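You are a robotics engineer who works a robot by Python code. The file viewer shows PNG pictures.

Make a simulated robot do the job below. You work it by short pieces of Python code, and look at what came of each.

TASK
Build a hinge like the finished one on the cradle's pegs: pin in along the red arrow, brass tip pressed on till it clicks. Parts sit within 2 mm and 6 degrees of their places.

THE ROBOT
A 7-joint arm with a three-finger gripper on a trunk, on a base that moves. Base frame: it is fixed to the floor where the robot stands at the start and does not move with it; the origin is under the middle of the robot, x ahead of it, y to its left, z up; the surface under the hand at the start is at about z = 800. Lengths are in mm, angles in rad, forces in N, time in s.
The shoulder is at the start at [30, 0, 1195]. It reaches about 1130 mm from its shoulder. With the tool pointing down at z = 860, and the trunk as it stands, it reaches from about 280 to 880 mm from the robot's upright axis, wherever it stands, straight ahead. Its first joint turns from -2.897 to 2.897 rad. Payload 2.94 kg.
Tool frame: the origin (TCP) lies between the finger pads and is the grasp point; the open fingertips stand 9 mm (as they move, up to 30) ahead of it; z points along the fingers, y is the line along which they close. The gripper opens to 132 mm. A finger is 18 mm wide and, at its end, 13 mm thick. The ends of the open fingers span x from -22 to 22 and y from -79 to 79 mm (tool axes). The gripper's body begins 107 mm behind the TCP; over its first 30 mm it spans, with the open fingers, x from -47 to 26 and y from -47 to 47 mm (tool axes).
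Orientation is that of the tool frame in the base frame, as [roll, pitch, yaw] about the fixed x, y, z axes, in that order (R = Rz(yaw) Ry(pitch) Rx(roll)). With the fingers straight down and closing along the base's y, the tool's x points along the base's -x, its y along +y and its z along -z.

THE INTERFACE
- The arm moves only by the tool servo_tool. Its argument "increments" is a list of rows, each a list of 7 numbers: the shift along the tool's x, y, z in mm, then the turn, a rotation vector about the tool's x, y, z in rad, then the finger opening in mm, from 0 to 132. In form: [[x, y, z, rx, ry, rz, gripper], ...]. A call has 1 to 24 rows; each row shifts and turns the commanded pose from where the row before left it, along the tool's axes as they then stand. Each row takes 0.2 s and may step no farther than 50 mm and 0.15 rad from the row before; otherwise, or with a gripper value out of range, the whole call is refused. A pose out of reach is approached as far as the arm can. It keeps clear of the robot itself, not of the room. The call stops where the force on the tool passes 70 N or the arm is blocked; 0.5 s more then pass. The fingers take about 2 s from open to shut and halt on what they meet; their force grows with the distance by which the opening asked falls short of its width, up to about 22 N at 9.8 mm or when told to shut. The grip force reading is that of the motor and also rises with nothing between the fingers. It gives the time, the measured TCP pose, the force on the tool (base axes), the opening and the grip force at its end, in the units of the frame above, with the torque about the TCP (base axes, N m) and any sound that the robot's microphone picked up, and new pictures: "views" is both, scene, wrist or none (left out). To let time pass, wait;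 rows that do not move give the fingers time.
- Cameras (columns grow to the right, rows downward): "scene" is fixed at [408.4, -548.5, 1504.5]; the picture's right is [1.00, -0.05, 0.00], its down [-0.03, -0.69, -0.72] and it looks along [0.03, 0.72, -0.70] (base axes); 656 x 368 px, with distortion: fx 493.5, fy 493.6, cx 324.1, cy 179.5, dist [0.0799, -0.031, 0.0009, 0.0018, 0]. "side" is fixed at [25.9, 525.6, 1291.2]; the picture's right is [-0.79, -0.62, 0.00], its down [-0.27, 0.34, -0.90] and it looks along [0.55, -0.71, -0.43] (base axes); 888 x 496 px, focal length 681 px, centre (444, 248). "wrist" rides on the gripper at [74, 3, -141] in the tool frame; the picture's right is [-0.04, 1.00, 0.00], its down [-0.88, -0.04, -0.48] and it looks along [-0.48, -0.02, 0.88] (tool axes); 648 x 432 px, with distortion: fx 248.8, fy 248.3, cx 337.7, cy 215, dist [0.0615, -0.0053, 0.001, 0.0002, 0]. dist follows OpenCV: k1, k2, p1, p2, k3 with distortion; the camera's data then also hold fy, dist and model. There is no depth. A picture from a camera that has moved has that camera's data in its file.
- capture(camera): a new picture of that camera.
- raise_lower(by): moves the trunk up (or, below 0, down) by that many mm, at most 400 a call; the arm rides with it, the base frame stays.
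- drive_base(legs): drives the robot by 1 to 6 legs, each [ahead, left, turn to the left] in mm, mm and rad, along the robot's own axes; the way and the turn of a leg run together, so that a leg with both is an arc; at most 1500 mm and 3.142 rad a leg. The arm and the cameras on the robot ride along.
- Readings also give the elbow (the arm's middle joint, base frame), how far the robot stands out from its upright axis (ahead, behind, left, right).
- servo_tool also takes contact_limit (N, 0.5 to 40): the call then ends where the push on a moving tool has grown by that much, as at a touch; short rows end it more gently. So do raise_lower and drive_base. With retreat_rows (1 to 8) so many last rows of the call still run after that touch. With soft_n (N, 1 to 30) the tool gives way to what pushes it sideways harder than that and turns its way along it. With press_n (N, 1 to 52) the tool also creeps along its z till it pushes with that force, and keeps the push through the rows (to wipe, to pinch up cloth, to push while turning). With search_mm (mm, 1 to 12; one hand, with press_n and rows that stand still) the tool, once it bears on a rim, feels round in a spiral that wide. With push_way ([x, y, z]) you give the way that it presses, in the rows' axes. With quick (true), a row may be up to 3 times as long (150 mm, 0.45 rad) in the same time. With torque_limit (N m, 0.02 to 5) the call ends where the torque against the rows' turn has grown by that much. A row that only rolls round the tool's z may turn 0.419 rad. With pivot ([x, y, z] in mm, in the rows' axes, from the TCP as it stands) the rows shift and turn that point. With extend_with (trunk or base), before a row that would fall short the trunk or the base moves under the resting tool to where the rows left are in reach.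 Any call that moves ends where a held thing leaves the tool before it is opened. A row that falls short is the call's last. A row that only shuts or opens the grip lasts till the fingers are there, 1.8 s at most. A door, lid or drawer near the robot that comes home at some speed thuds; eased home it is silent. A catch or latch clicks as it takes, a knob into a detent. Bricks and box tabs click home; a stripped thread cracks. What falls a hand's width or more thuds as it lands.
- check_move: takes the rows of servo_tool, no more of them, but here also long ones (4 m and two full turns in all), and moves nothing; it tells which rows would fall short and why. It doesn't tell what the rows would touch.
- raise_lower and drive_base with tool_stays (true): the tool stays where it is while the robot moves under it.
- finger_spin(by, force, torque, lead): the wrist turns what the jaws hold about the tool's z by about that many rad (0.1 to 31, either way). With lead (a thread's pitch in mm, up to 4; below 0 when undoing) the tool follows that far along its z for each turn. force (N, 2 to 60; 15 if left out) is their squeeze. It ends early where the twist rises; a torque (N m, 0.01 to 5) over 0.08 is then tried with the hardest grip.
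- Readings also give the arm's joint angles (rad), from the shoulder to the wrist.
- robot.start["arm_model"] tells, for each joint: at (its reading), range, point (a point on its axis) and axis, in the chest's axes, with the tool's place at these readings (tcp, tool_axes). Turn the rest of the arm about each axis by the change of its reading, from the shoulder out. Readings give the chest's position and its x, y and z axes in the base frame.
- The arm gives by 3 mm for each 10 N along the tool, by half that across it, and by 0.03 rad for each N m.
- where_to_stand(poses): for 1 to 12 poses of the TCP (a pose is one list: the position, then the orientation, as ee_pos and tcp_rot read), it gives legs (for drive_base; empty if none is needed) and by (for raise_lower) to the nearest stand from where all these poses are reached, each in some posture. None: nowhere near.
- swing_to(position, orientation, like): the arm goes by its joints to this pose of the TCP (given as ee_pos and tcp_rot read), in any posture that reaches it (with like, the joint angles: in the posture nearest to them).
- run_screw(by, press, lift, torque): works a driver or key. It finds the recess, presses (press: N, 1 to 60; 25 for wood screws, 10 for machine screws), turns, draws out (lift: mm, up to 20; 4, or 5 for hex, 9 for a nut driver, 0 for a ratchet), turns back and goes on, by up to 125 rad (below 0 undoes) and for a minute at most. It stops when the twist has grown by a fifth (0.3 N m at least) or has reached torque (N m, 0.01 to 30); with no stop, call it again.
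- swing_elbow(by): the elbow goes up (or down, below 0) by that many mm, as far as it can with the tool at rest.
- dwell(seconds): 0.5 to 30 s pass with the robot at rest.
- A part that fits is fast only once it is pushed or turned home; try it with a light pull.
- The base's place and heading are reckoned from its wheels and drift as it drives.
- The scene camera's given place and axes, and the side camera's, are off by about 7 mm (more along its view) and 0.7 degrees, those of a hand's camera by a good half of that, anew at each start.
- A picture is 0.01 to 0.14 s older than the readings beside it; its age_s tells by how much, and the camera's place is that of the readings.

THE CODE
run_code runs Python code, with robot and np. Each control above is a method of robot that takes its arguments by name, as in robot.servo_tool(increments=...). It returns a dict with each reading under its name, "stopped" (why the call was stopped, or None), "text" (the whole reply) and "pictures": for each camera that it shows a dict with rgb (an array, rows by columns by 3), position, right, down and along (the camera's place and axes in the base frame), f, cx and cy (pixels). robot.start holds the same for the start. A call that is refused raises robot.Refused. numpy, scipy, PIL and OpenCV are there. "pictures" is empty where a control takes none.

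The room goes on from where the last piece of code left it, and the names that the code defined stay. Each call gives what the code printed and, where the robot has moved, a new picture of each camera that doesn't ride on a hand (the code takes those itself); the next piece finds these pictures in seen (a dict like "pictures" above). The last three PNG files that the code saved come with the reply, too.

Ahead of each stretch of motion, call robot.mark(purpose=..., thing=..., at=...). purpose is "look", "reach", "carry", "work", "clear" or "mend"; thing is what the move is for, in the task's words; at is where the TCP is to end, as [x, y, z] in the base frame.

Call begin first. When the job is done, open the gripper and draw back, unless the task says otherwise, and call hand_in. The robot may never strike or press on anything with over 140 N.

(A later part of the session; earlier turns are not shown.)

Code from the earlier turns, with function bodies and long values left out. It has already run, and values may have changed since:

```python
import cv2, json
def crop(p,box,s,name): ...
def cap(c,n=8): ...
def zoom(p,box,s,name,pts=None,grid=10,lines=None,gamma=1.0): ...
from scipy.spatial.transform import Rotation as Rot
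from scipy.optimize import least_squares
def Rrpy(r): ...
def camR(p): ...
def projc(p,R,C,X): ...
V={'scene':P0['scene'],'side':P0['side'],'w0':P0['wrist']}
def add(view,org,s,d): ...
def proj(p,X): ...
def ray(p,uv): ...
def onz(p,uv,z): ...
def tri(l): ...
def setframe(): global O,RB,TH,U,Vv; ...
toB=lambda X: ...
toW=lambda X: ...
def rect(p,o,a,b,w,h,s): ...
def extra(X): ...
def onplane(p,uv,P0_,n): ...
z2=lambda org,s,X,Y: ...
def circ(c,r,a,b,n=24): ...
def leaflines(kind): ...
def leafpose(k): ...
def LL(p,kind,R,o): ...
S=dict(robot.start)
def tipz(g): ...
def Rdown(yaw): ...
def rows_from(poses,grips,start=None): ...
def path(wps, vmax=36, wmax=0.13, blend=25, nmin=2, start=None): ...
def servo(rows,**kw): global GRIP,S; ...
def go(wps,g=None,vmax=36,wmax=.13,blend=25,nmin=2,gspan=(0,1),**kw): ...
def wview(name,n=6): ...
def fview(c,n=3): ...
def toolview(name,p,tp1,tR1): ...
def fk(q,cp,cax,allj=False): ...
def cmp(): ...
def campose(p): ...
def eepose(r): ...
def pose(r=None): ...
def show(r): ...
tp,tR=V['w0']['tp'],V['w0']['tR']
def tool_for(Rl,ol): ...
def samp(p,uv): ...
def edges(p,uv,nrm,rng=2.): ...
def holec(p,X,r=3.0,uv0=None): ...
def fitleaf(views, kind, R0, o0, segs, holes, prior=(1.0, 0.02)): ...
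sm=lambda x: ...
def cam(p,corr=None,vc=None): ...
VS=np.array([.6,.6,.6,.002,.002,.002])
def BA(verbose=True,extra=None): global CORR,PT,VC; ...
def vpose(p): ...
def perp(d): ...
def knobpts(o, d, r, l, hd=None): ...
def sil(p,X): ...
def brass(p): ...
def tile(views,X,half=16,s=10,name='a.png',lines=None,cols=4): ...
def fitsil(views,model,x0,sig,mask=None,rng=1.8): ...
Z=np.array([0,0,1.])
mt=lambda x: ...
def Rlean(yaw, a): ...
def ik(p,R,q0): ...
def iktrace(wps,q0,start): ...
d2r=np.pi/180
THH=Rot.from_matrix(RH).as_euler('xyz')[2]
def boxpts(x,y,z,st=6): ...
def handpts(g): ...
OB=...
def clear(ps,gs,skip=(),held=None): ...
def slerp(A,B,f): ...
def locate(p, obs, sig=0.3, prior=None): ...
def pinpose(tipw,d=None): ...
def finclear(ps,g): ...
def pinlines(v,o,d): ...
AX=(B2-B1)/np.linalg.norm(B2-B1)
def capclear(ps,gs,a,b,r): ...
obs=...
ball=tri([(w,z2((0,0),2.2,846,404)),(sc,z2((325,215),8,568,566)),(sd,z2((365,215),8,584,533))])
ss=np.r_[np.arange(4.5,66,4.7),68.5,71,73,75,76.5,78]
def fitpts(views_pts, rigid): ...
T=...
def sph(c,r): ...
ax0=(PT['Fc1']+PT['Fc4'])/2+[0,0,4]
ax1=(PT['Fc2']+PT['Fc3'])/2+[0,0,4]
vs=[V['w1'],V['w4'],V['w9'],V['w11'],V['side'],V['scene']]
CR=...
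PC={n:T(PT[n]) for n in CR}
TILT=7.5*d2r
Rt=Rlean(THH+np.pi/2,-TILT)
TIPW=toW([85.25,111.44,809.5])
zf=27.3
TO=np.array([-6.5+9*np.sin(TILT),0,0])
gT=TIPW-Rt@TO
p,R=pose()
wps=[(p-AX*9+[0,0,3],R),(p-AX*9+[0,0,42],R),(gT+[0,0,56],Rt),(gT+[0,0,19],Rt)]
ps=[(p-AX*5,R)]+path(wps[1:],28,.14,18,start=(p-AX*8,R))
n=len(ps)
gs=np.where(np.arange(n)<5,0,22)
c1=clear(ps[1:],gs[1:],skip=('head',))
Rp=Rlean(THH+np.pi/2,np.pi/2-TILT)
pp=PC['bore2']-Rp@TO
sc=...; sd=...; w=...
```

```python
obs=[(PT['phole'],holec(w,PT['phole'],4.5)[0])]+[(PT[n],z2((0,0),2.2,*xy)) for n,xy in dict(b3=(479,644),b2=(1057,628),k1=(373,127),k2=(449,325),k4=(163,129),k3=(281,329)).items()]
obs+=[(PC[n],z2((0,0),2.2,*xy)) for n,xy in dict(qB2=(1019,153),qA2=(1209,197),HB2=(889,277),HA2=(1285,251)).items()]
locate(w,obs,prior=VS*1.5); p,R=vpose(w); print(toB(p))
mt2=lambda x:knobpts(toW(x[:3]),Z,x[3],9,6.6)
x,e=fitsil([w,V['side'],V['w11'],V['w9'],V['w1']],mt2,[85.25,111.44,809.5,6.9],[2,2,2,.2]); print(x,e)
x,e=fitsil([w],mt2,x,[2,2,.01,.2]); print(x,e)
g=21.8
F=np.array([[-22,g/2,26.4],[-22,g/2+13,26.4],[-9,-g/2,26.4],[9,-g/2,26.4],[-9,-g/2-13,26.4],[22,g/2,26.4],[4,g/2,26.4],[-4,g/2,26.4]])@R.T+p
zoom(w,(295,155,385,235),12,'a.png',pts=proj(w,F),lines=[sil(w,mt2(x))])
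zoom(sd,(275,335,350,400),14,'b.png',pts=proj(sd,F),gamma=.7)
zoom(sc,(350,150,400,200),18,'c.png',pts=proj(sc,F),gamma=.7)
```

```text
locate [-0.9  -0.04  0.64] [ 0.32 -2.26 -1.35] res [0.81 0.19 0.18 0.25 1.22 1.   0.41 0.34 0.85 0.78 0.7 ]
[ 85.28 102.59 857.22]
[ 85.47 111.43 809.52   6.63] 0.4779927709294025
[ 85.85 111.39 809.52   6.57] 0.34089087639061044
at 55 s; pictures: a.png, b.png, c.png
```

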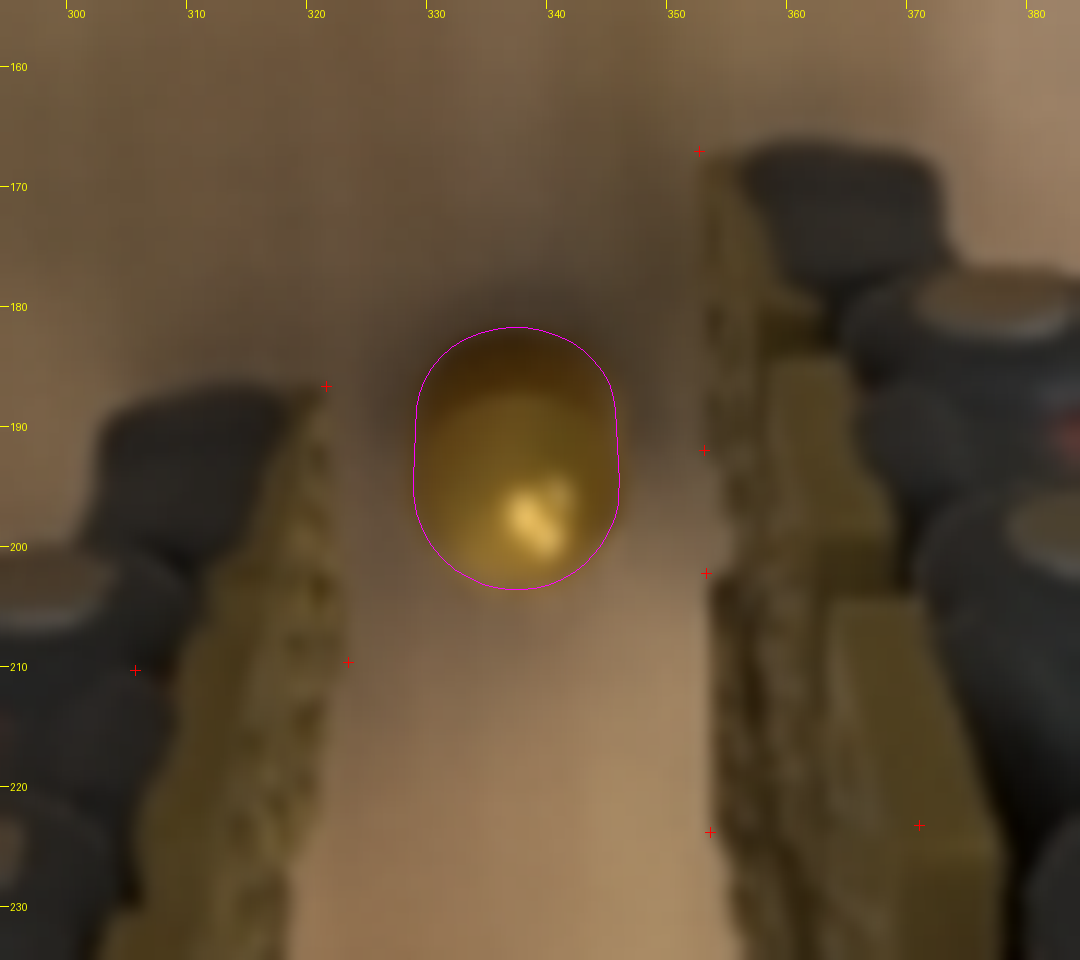

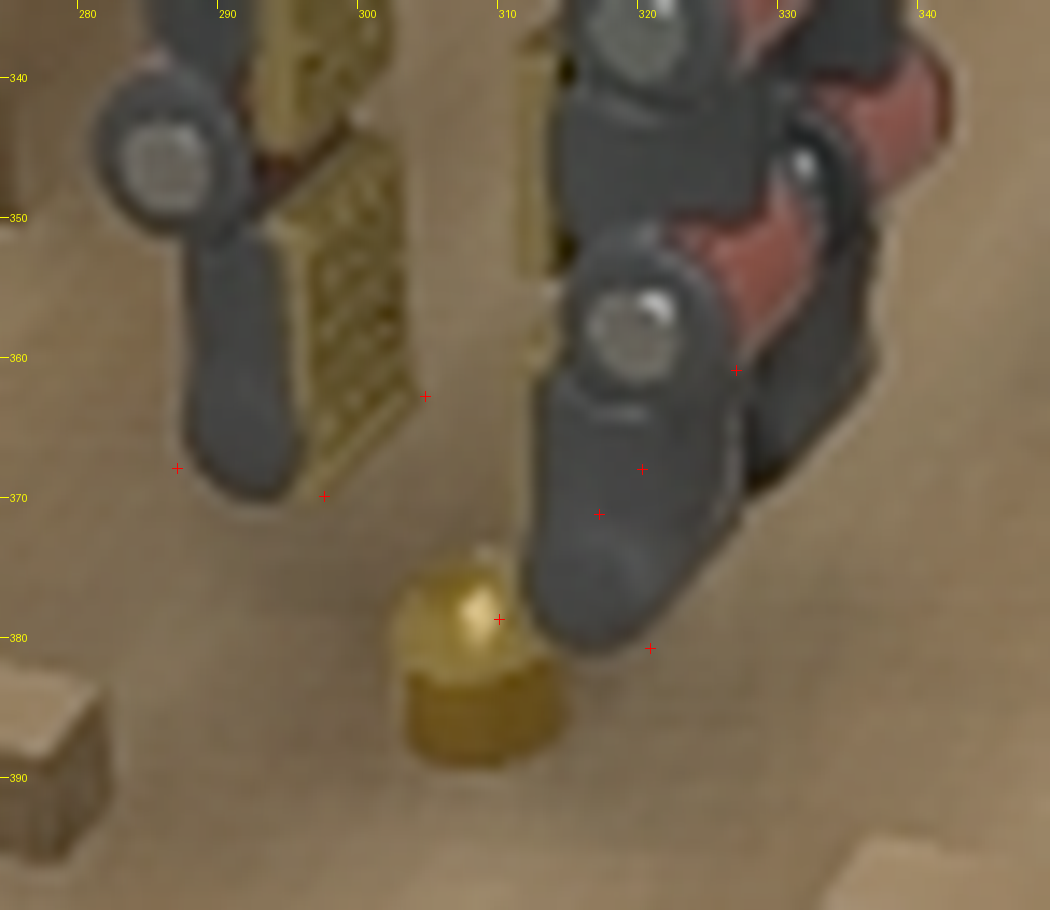

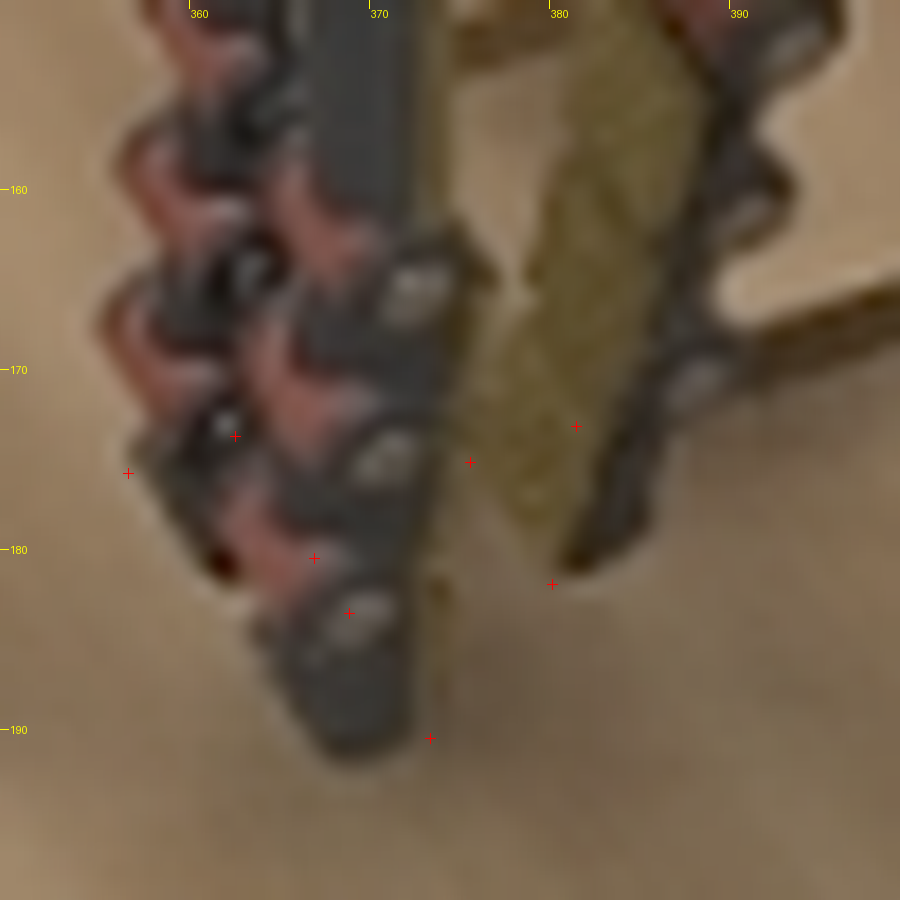

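```python
TIPW=toW([85.8,111.4,809.5]); gT=TIPW-Rt@TO
ps=[(gT+[0,0,z],Rt) for z in [13.5,9,4.5,1.7,0]]
robot.mark(purpose='reach',thing='brass tip',at=gT.tolist())
servo(rows_from(ps,[22]*len(ps),(p,R)),contact_limit=3)
w=wview('w18'); sd=fview('side'); sc=fview('scene')
def track(ref,p,pts,half=7,n=Z):
    # match small patches of a located reference view (locally planar) to get image points
    out=[]
    for X in pts:
        c=proj(p,X)[0]; c0=proj(ref,X)[0]
        if min(*c,*c0)<half+5 or max(c[0],c0[0])>648-half-5 or max(c[1],c0[1])>432-half-5: continue
        a,b=perp(n); Q=np.array([X,X+2*a,X+2*b]); A=cv2.getAffineTransform(proj(p,Q).astype(np.float32),proj(ref,Q).astype(np.float32))
        g=np.stack(np.meshgrid(np.arange(-half,half+1),np.arange(-half,half+1)),-1).reshape(-1,2)+c
        nz=lambda I:((I-I.mean(0))/(I-I.mean(0)).std()).ravel(); T0=nz(samp(ref,g@A[:,:2].T+A[:,2]))
        sub={'f32':p['f32'][int(c[1])-half-5:int(c[1])+half+7,int(c[0])-half-5:int(c[0])+half+7]}; off=np.array([int(c[0])-half-5,int(c[1])-half-5])
        s=least_squares(lambda d:nz(samp(sub,g+d-off))-T0,np.zeros(2),diff_step=None)
        if np.mean(s.fun**2)<.3: out.append((X,c+s.x))
    return out
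REFP=[PT[n] for n in ['phole','b3','b2','k4','k3','k2']]+[PC[n] for n in ['qB2','qA2','HB2','HA2']]+[toW([-19.5,134,821.5]),toW([-19.5,194,821.5]),toW([173,134,821.5])]
locate(w,track(V['w17'],w,REFP),sig=.15,prior=VS*1.5); p,R=vpose(w); print(toB(p),'tip base in tool',(TIPW-p)@R,'equator',(TIPW+9*Z-p)@R, 'corner z',(p+R@[22,15,27.3])[2])
F=np.array([[-22,g/2,26.4],[-9,-g/2,26.4],[9,-g/2,26.4],[22,g/2,26.4],[4,g/2,26.4],[-4,g/2,26.4]])@R.T+p
zoom(w,(295,160,385,240),12,'a.png',pts=proj(w,F),lines=[sil(w,knobpts(TIPW,Z,6.8,9,6.6))])
zoom(sd,(275,345,350,410),14,'b.png',pts=proj(sd,F),gamma=.7)
```

```text
t 56.2 stop None posB [ 86.15 102.49 840.04] F_B [-0.08 -0.19  2.  ] T_B [-0.02  0.07 -0.02] gap 21.8 grip 0.1 q [-0.143, 0.436, 0.63, 1.649, 0.29, 0.473, -2.07] {}
locate [-0.22 -1.07  0.79] [ 0.93 -2.86 -0.62] res [0.15 0.01 0.09 0.01 0.16 0.08 0.11 0.25 0.22 0.48 0.09 0.03 0.43]
[ 86.35 101.54 840.92] tip base in tool [-5.61  0.66 32.45] equator [-6.8   0.65 23.53] corner z 810.9367623253895
at 56 s; pictures: scene, side, a.png, b.png
```

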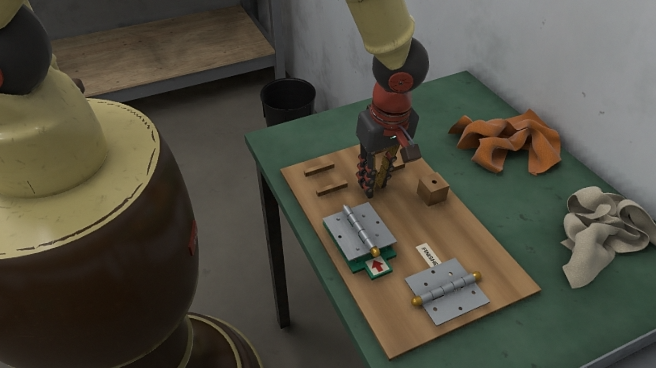

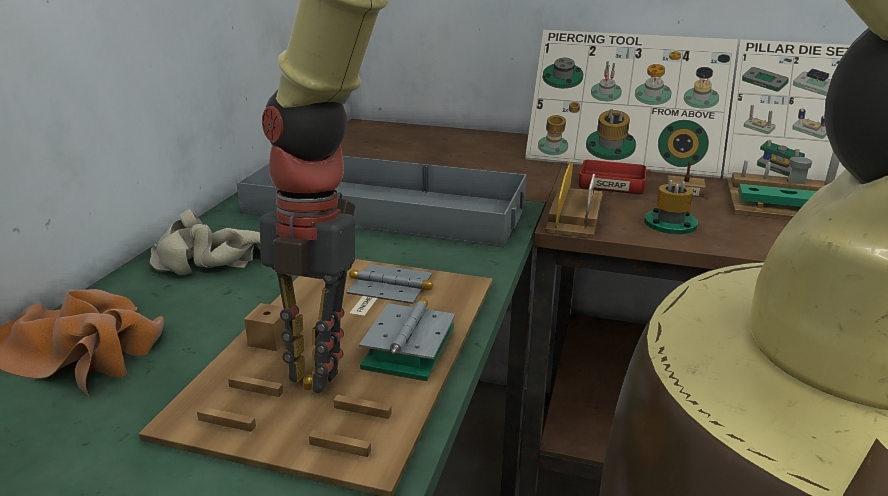

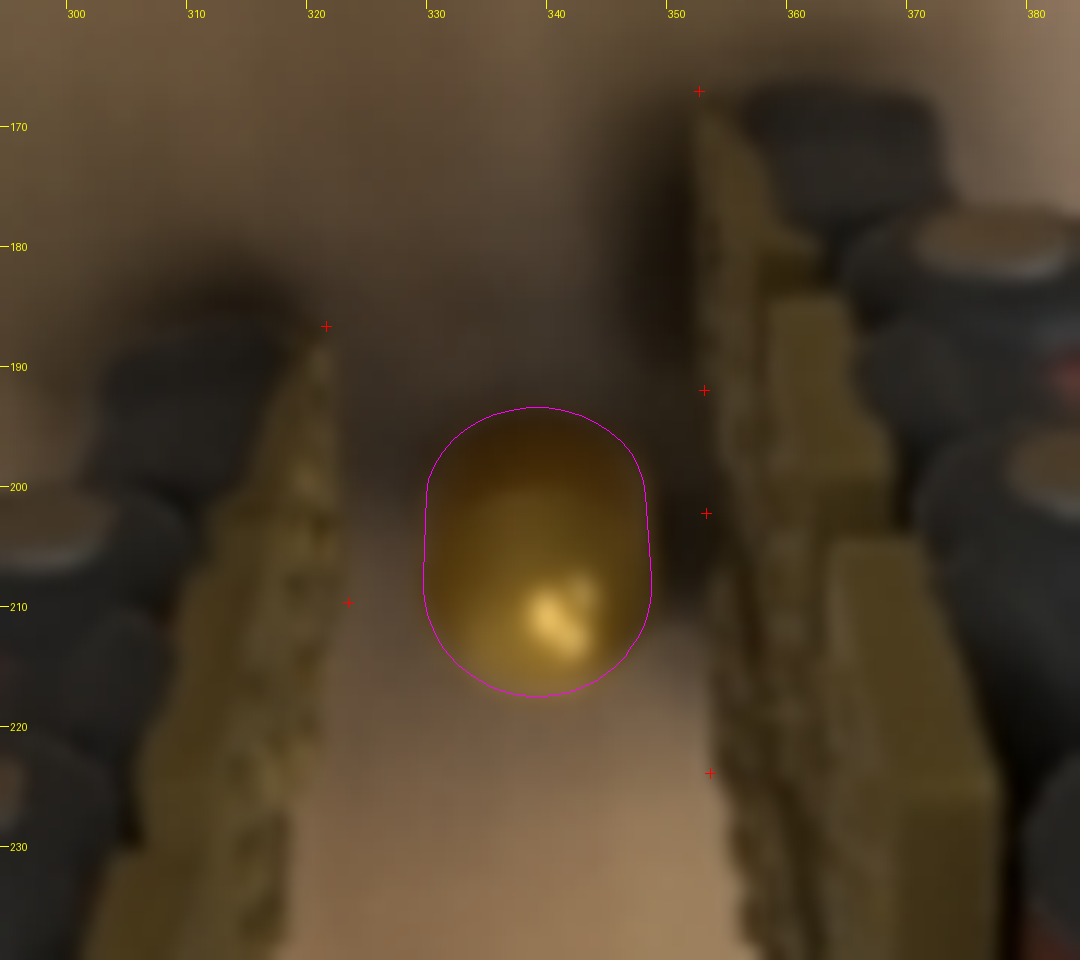

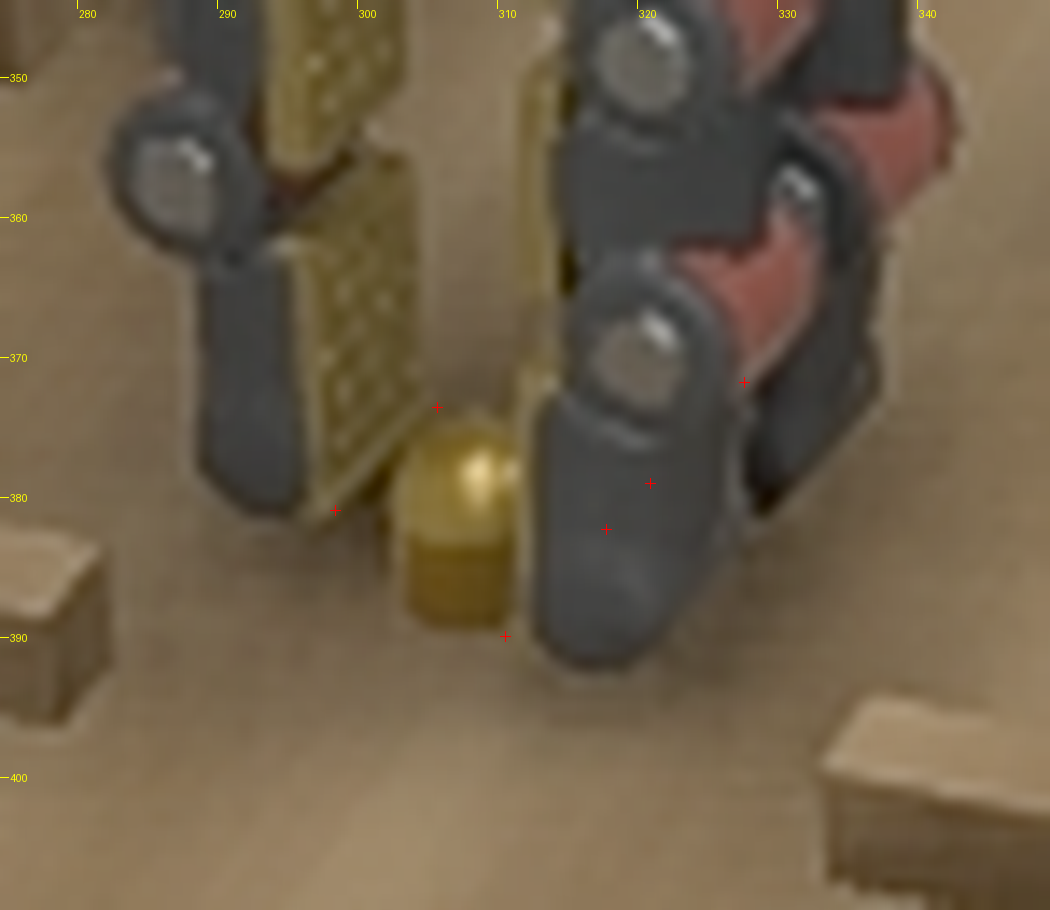

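```python
servo([[-.1,.6,0,0,0,0,16],[0,0,0,0,0,0,0]])
w=wview('w19'); sd=fview('side'); sc=fview('scene')
locate(w,track(V['w18'],w,REFP),sig=.15,prior=VS*1.5); p,R=vpose(w); print(toB(p),'tip base in tool',(TIPW-p)@R,'equator',(TIPW+9*Z-p)@R, 'corner z',(p+R@[22,15,27.3])[2])
zoom(w,(295,160,385,240),12,'a.png',lines=[sil(w,knobpts(TIPW,Z,6.8,9,6.6))],gamma=.6)
zoom(sd,(275,345,350,410),14,'b.png',lines=[sil(sd,knobpts(TIPW,Z,6.8,9,6.6))],gamma=.7)
```

```text
t 57.4 stop None posB [ 84.77 101.54 839.6 ] F_B [0.48 0.13 0.2 ] T_B [0.02 0.   0.01] gap 14.0 grip 21.5 q [-0.145, 0.435, 0.63, 1.653, 0.283, 0.473, -2.061] {}
locate [-0.19  0.12  0.74] [ 1.11 -2.27 -1.66] res [0.5  0.07 0.1  0.38 0.14 0.07 0.13 0.03 0.16 0.2  0.06 0.03 0.15]
[ 85.03 101.8  840.45] tip base in tool [-5.5  -0.8  31.94] equator [-6.67 -0.77 23.02] corner z 810.5745708087741
at 57 s; pictures: scene, side, a.png, b.png
```

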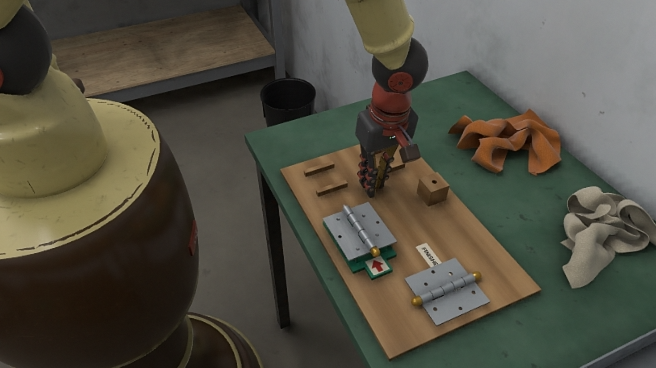

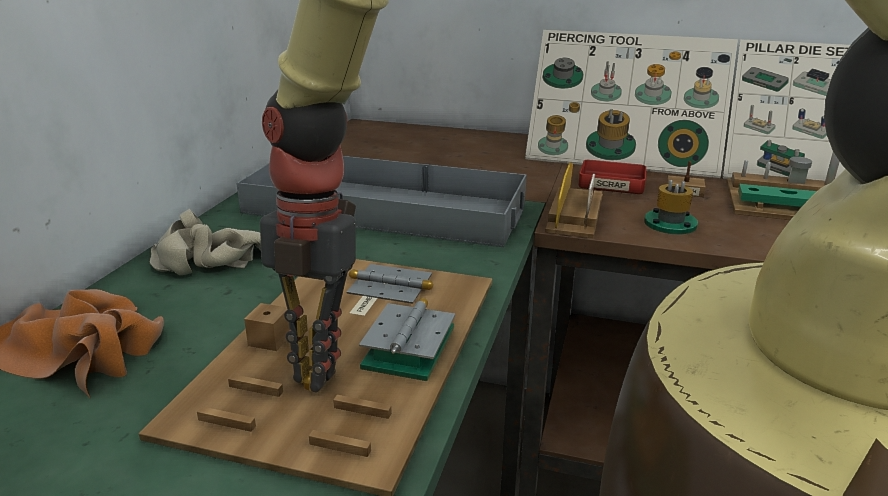

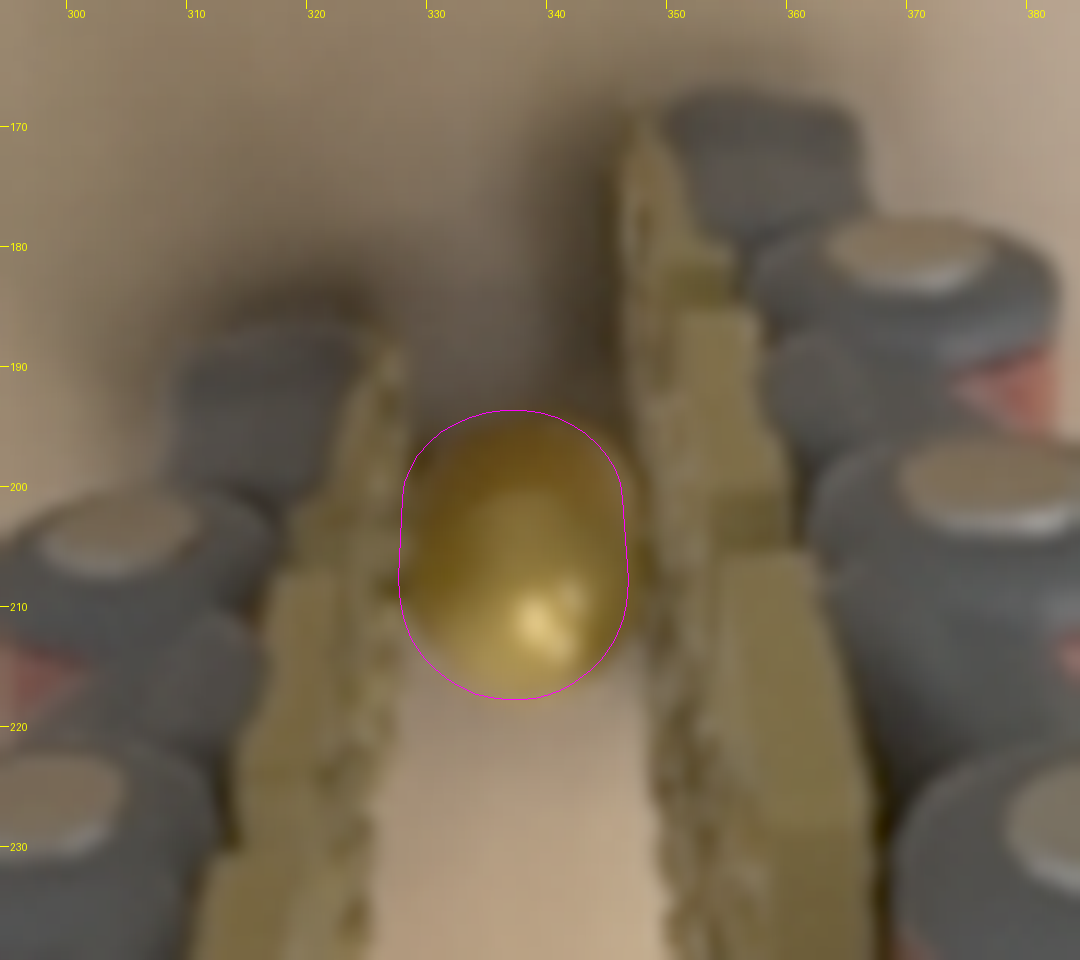

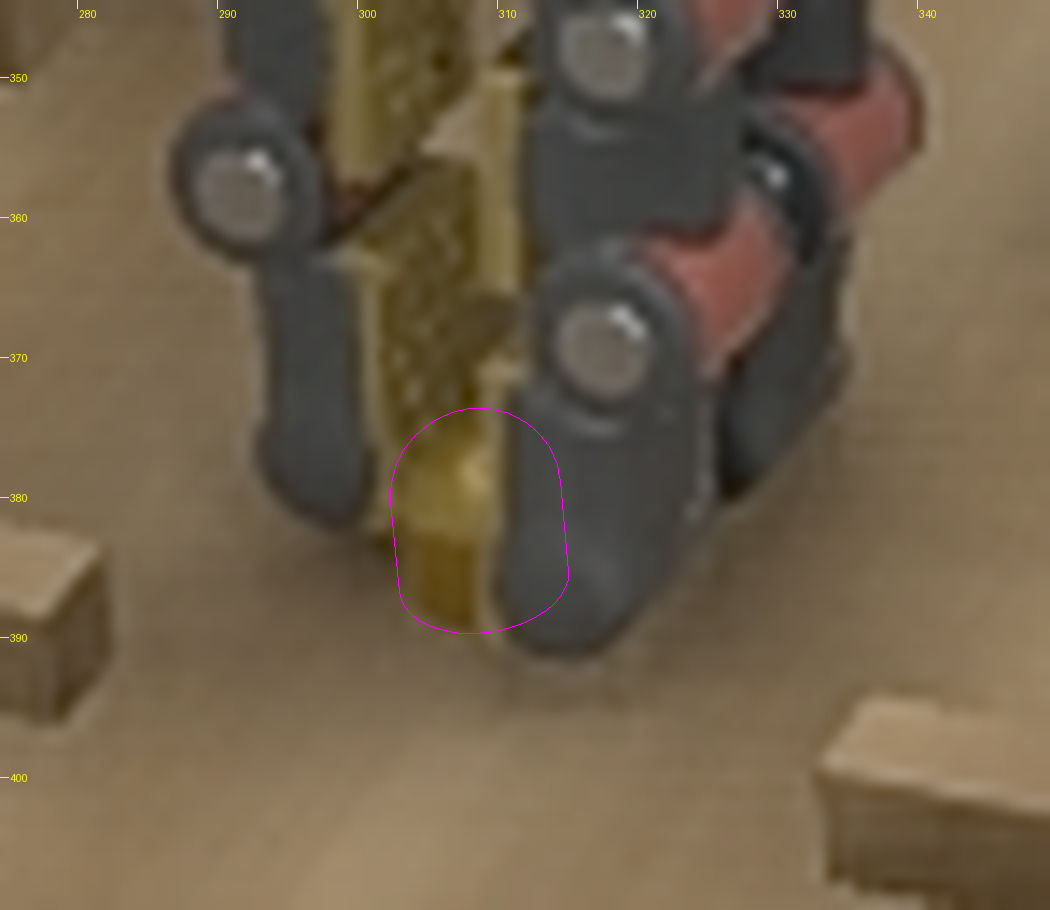

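```python
def handpts(g):
    tz=tipz(g); h=g/2
    return np.vstack([boxpts((-9,9),(-h-13,-h),(tz-22,tz),3),boxpts((4,22),(h,h+13),(tz-22,tz),3),boxpts((-22,-4),(h,h+13),(tz-22,tz),3),boxpts((-11,11),(-h-22,-h),(tz-90,tz-22)),boxpts((-24,24),(h,h+22),(tz-90,tz-22)),boxpts((-24,24),(-45,45),(-107,tz-90),8),
       boxpts((-27,27),(-48,48),(-185,-107),10),boxpts((-47,-27),(-16,16),(-165,-117),5),boxpts((25,102),(-16,22),(-178,-128),10),boxpts((-42,42),(-42,42),(-240,-170),14),boxpts((-56,56),(-56,56),(-325,-240),16)])
TO=np.array([-5.5,-0.05,31.95]); TD=R.T@(-Z); TD[1]=0; TD/=np.linalg.norm(TD); print(TD)
B2=PC['bore2'].copy(); B1=T(toW([0.22,-50.05,843.27])); AX=(B2-B1)/np.linalg.norm(B2-B1); print(toB(B2),AX@RB*100)
def tippose(s,du=0,dz=0):
    d=-AX; y=np.cross(d,Z); y/=np.linalg.norm(y); yt=np.array([0,1.,0])
    Rr=np.c_[d,y,np.cross(d,y)]@np.c_[TD,yt,np.cross(TD,yt)].T
    return B2+AX*s+du*U+dz*Z-Rr@TO,Rr
q,Rp=tippose(19,0,1.0); print(Rp.T@RB,toB(q))
wps=[(p+[0,0,42],slerp(R,Rp,.05)),(q+[0,0,26]+AX*8,slerp(R,Rp,.95)),(q,Rp)]
ps=path(wps,22,.115,14,start=(p,R)); print(len(ps))
c1=clear(ps[1:],[14]*len(ps),skip=('tip',)); clear([tippose(0)],[14],skip=('tip',)); clear([tippose(-6)],[14],skip=('tip','barrel','leaves','top','pin'))
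rows=rows_from(ps,[0]*len(ps),(p,R)); ck=robot.check_move(increments=rows)['text']; print(ck)
if c1>5 and 'every row' in ck:
    robot.mark(purpose='carry',thing='brass tip',at=q.tolist())
    servo(rows)
    w=wview('w20'); sd=fview('side'); sc=fview('scene'); p,R=pose(); print(toB(p+R@TO),(R@TD)@RB*100)
    zoom(w,(0,0,648,432),2.2,'a.png',grid=50,lines=[sil(w,knobpts(p+R@TO,-R@TD,7,9,6.6))],pts=proj(w,np.array([PC[n] for n in CR]+[PT[n] for n in ['k1','k2','k3','k4','phole','b1','b4']])))
    zoom(sd,(345,295,445,395),10,'b.png')
    zoom(sc,(300,160,410,285),8,'c.png')
```

```text
[0.13 0.   0.99]
[  0.73  55.38 843.27] [ -0.26 100.     0.  ]
[[ 0.   -0.13  0.99]
 [-1.   -0.    0.  ]
 [ 0.   -0.99 -0.13]] [  0.56 105.34 853.89]
18
{'board': 12.9, 'table': 20.7, 'cradle': 18.0, 'top': 25.4, 'leaves': 22.5, 'barrel': 21.3, 'pin': 14.4, 'restA': 20.8, 'restB1': 10.8, 'restB2': 18.7}
{'board': 11.9, 'table': 19.7, 'cradle': 9.6, 'top': 6.4, 'leaves': 3.5, 'barrel': 2.4, 'pin': 4.2, 'restB1': 12.3, 'restB2': 9.4}
{'board': 11.9, 'table': 19.7, 'cradle': 9.6, 'restB1': 13.1, 'restB2': 3.4}
every row is in reach
t 61.5 stop None posB [  1.38 105.96 853.69] F_B [ 0.36  0.61 -0.5 ] T_B [ 0.    0.03 -0.05] gap 14.0 grip 21.7 q [-0.791, 0.719, 0.955, 1.356, -1.166, 1.482, -0.099] {}
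[  1.71  74.99 844.12] [   0.92 -100.      0.15]
at 61 s; pictures: scene, side, a.png, b.png, c.png
```

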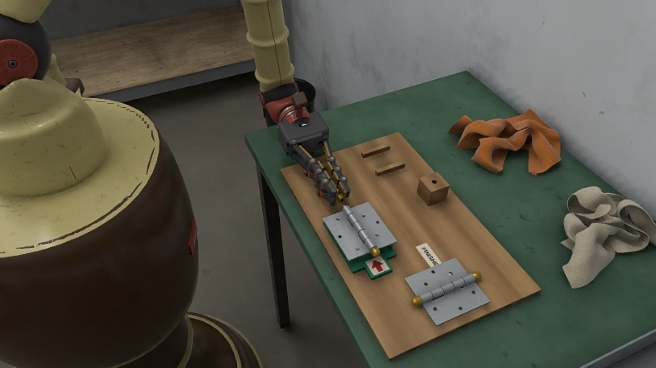

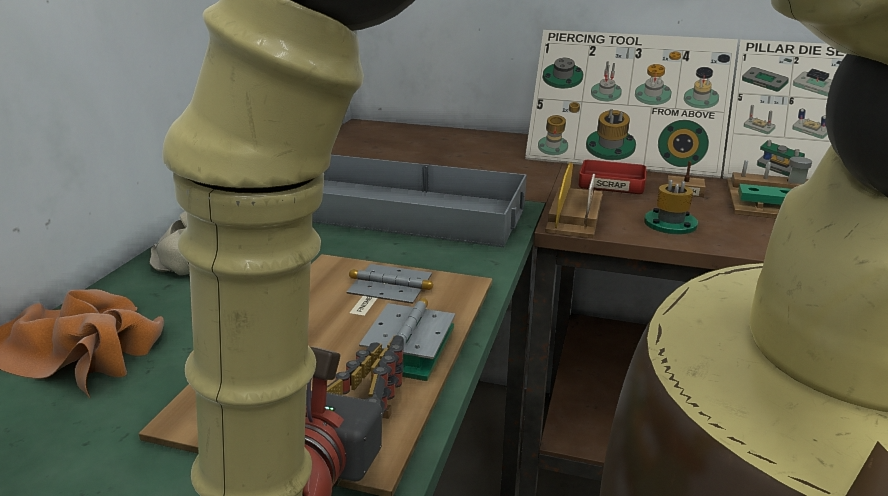

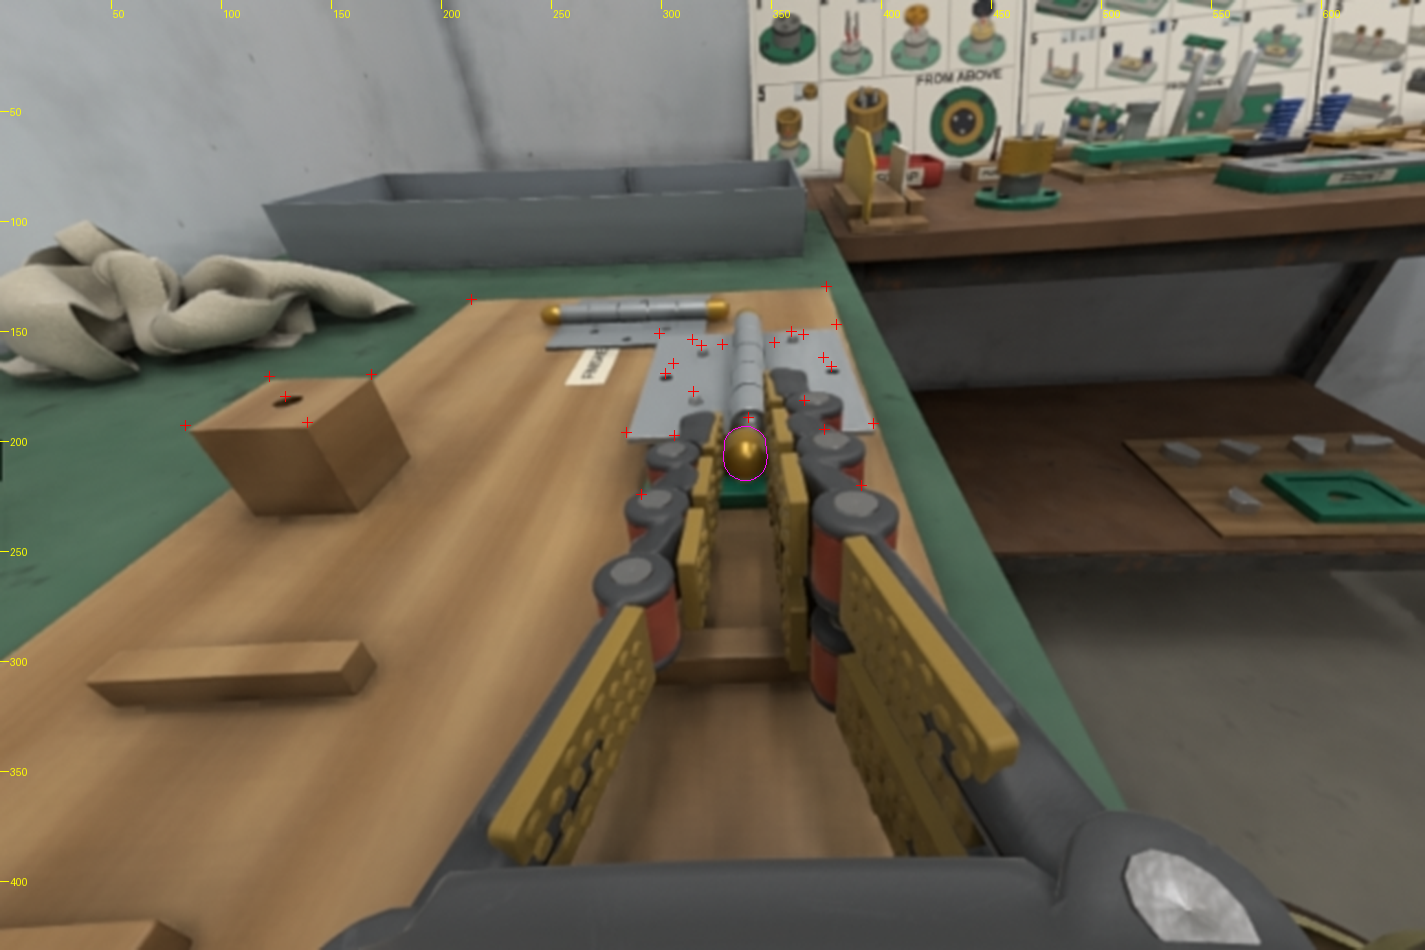

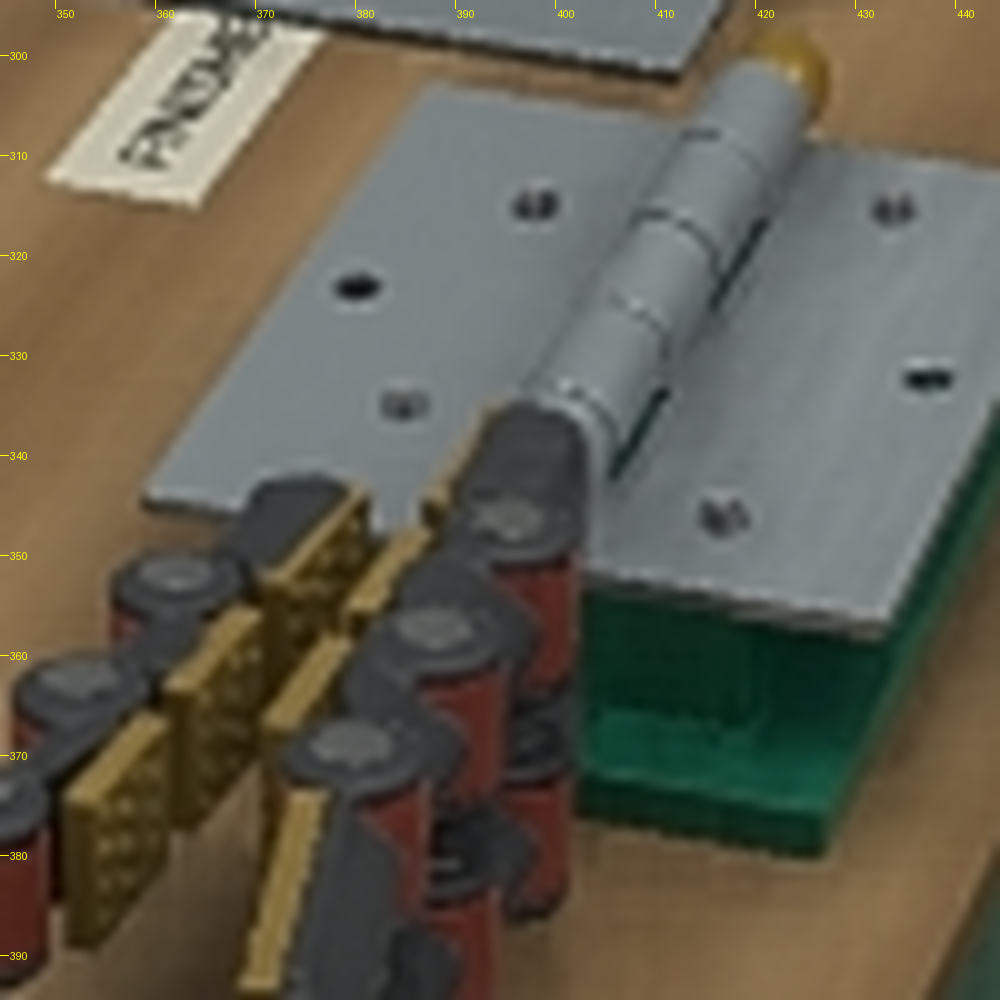

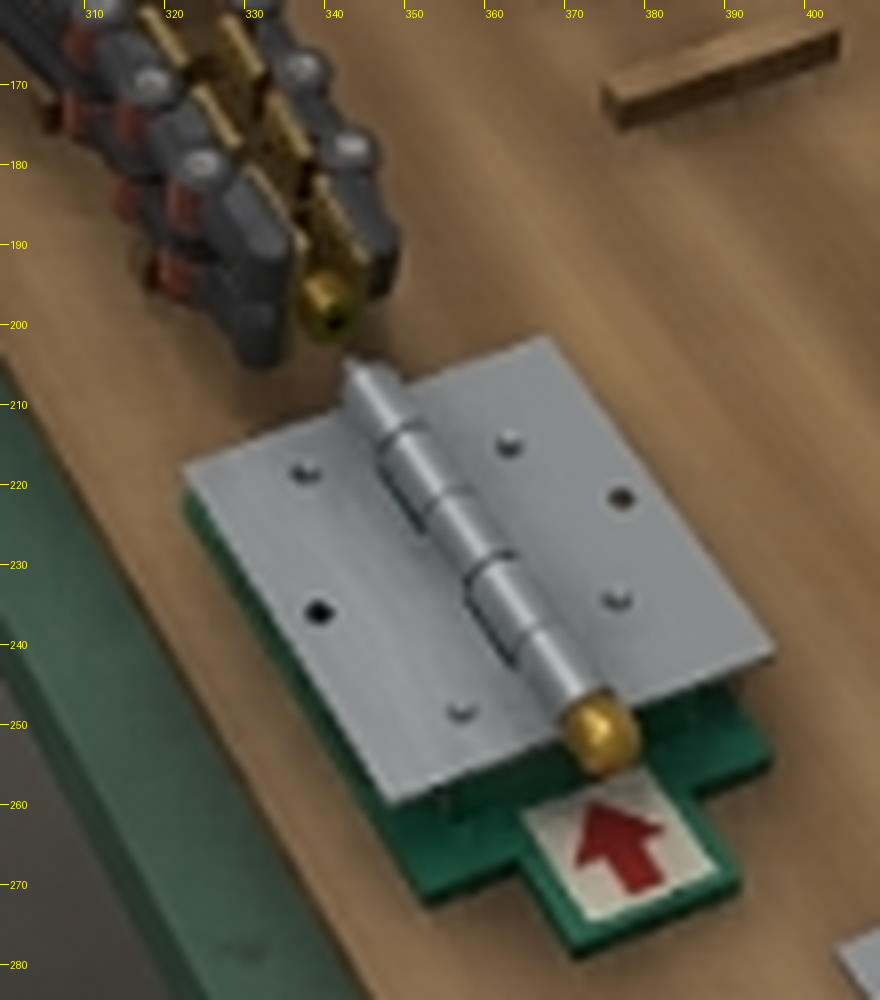

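```python
zoom(w,(235,120,410,240),8,'a.png',gamma=.8)
zoom(w,(25,125,225,335),6,'b.png')
sc=fview('scene',8)
zoom(sc,(325,182,365,222),24,'c.png',gamma=.7,grid=5)
```

```text
at 61 s; pictures: a.png, b.png, c.png
```

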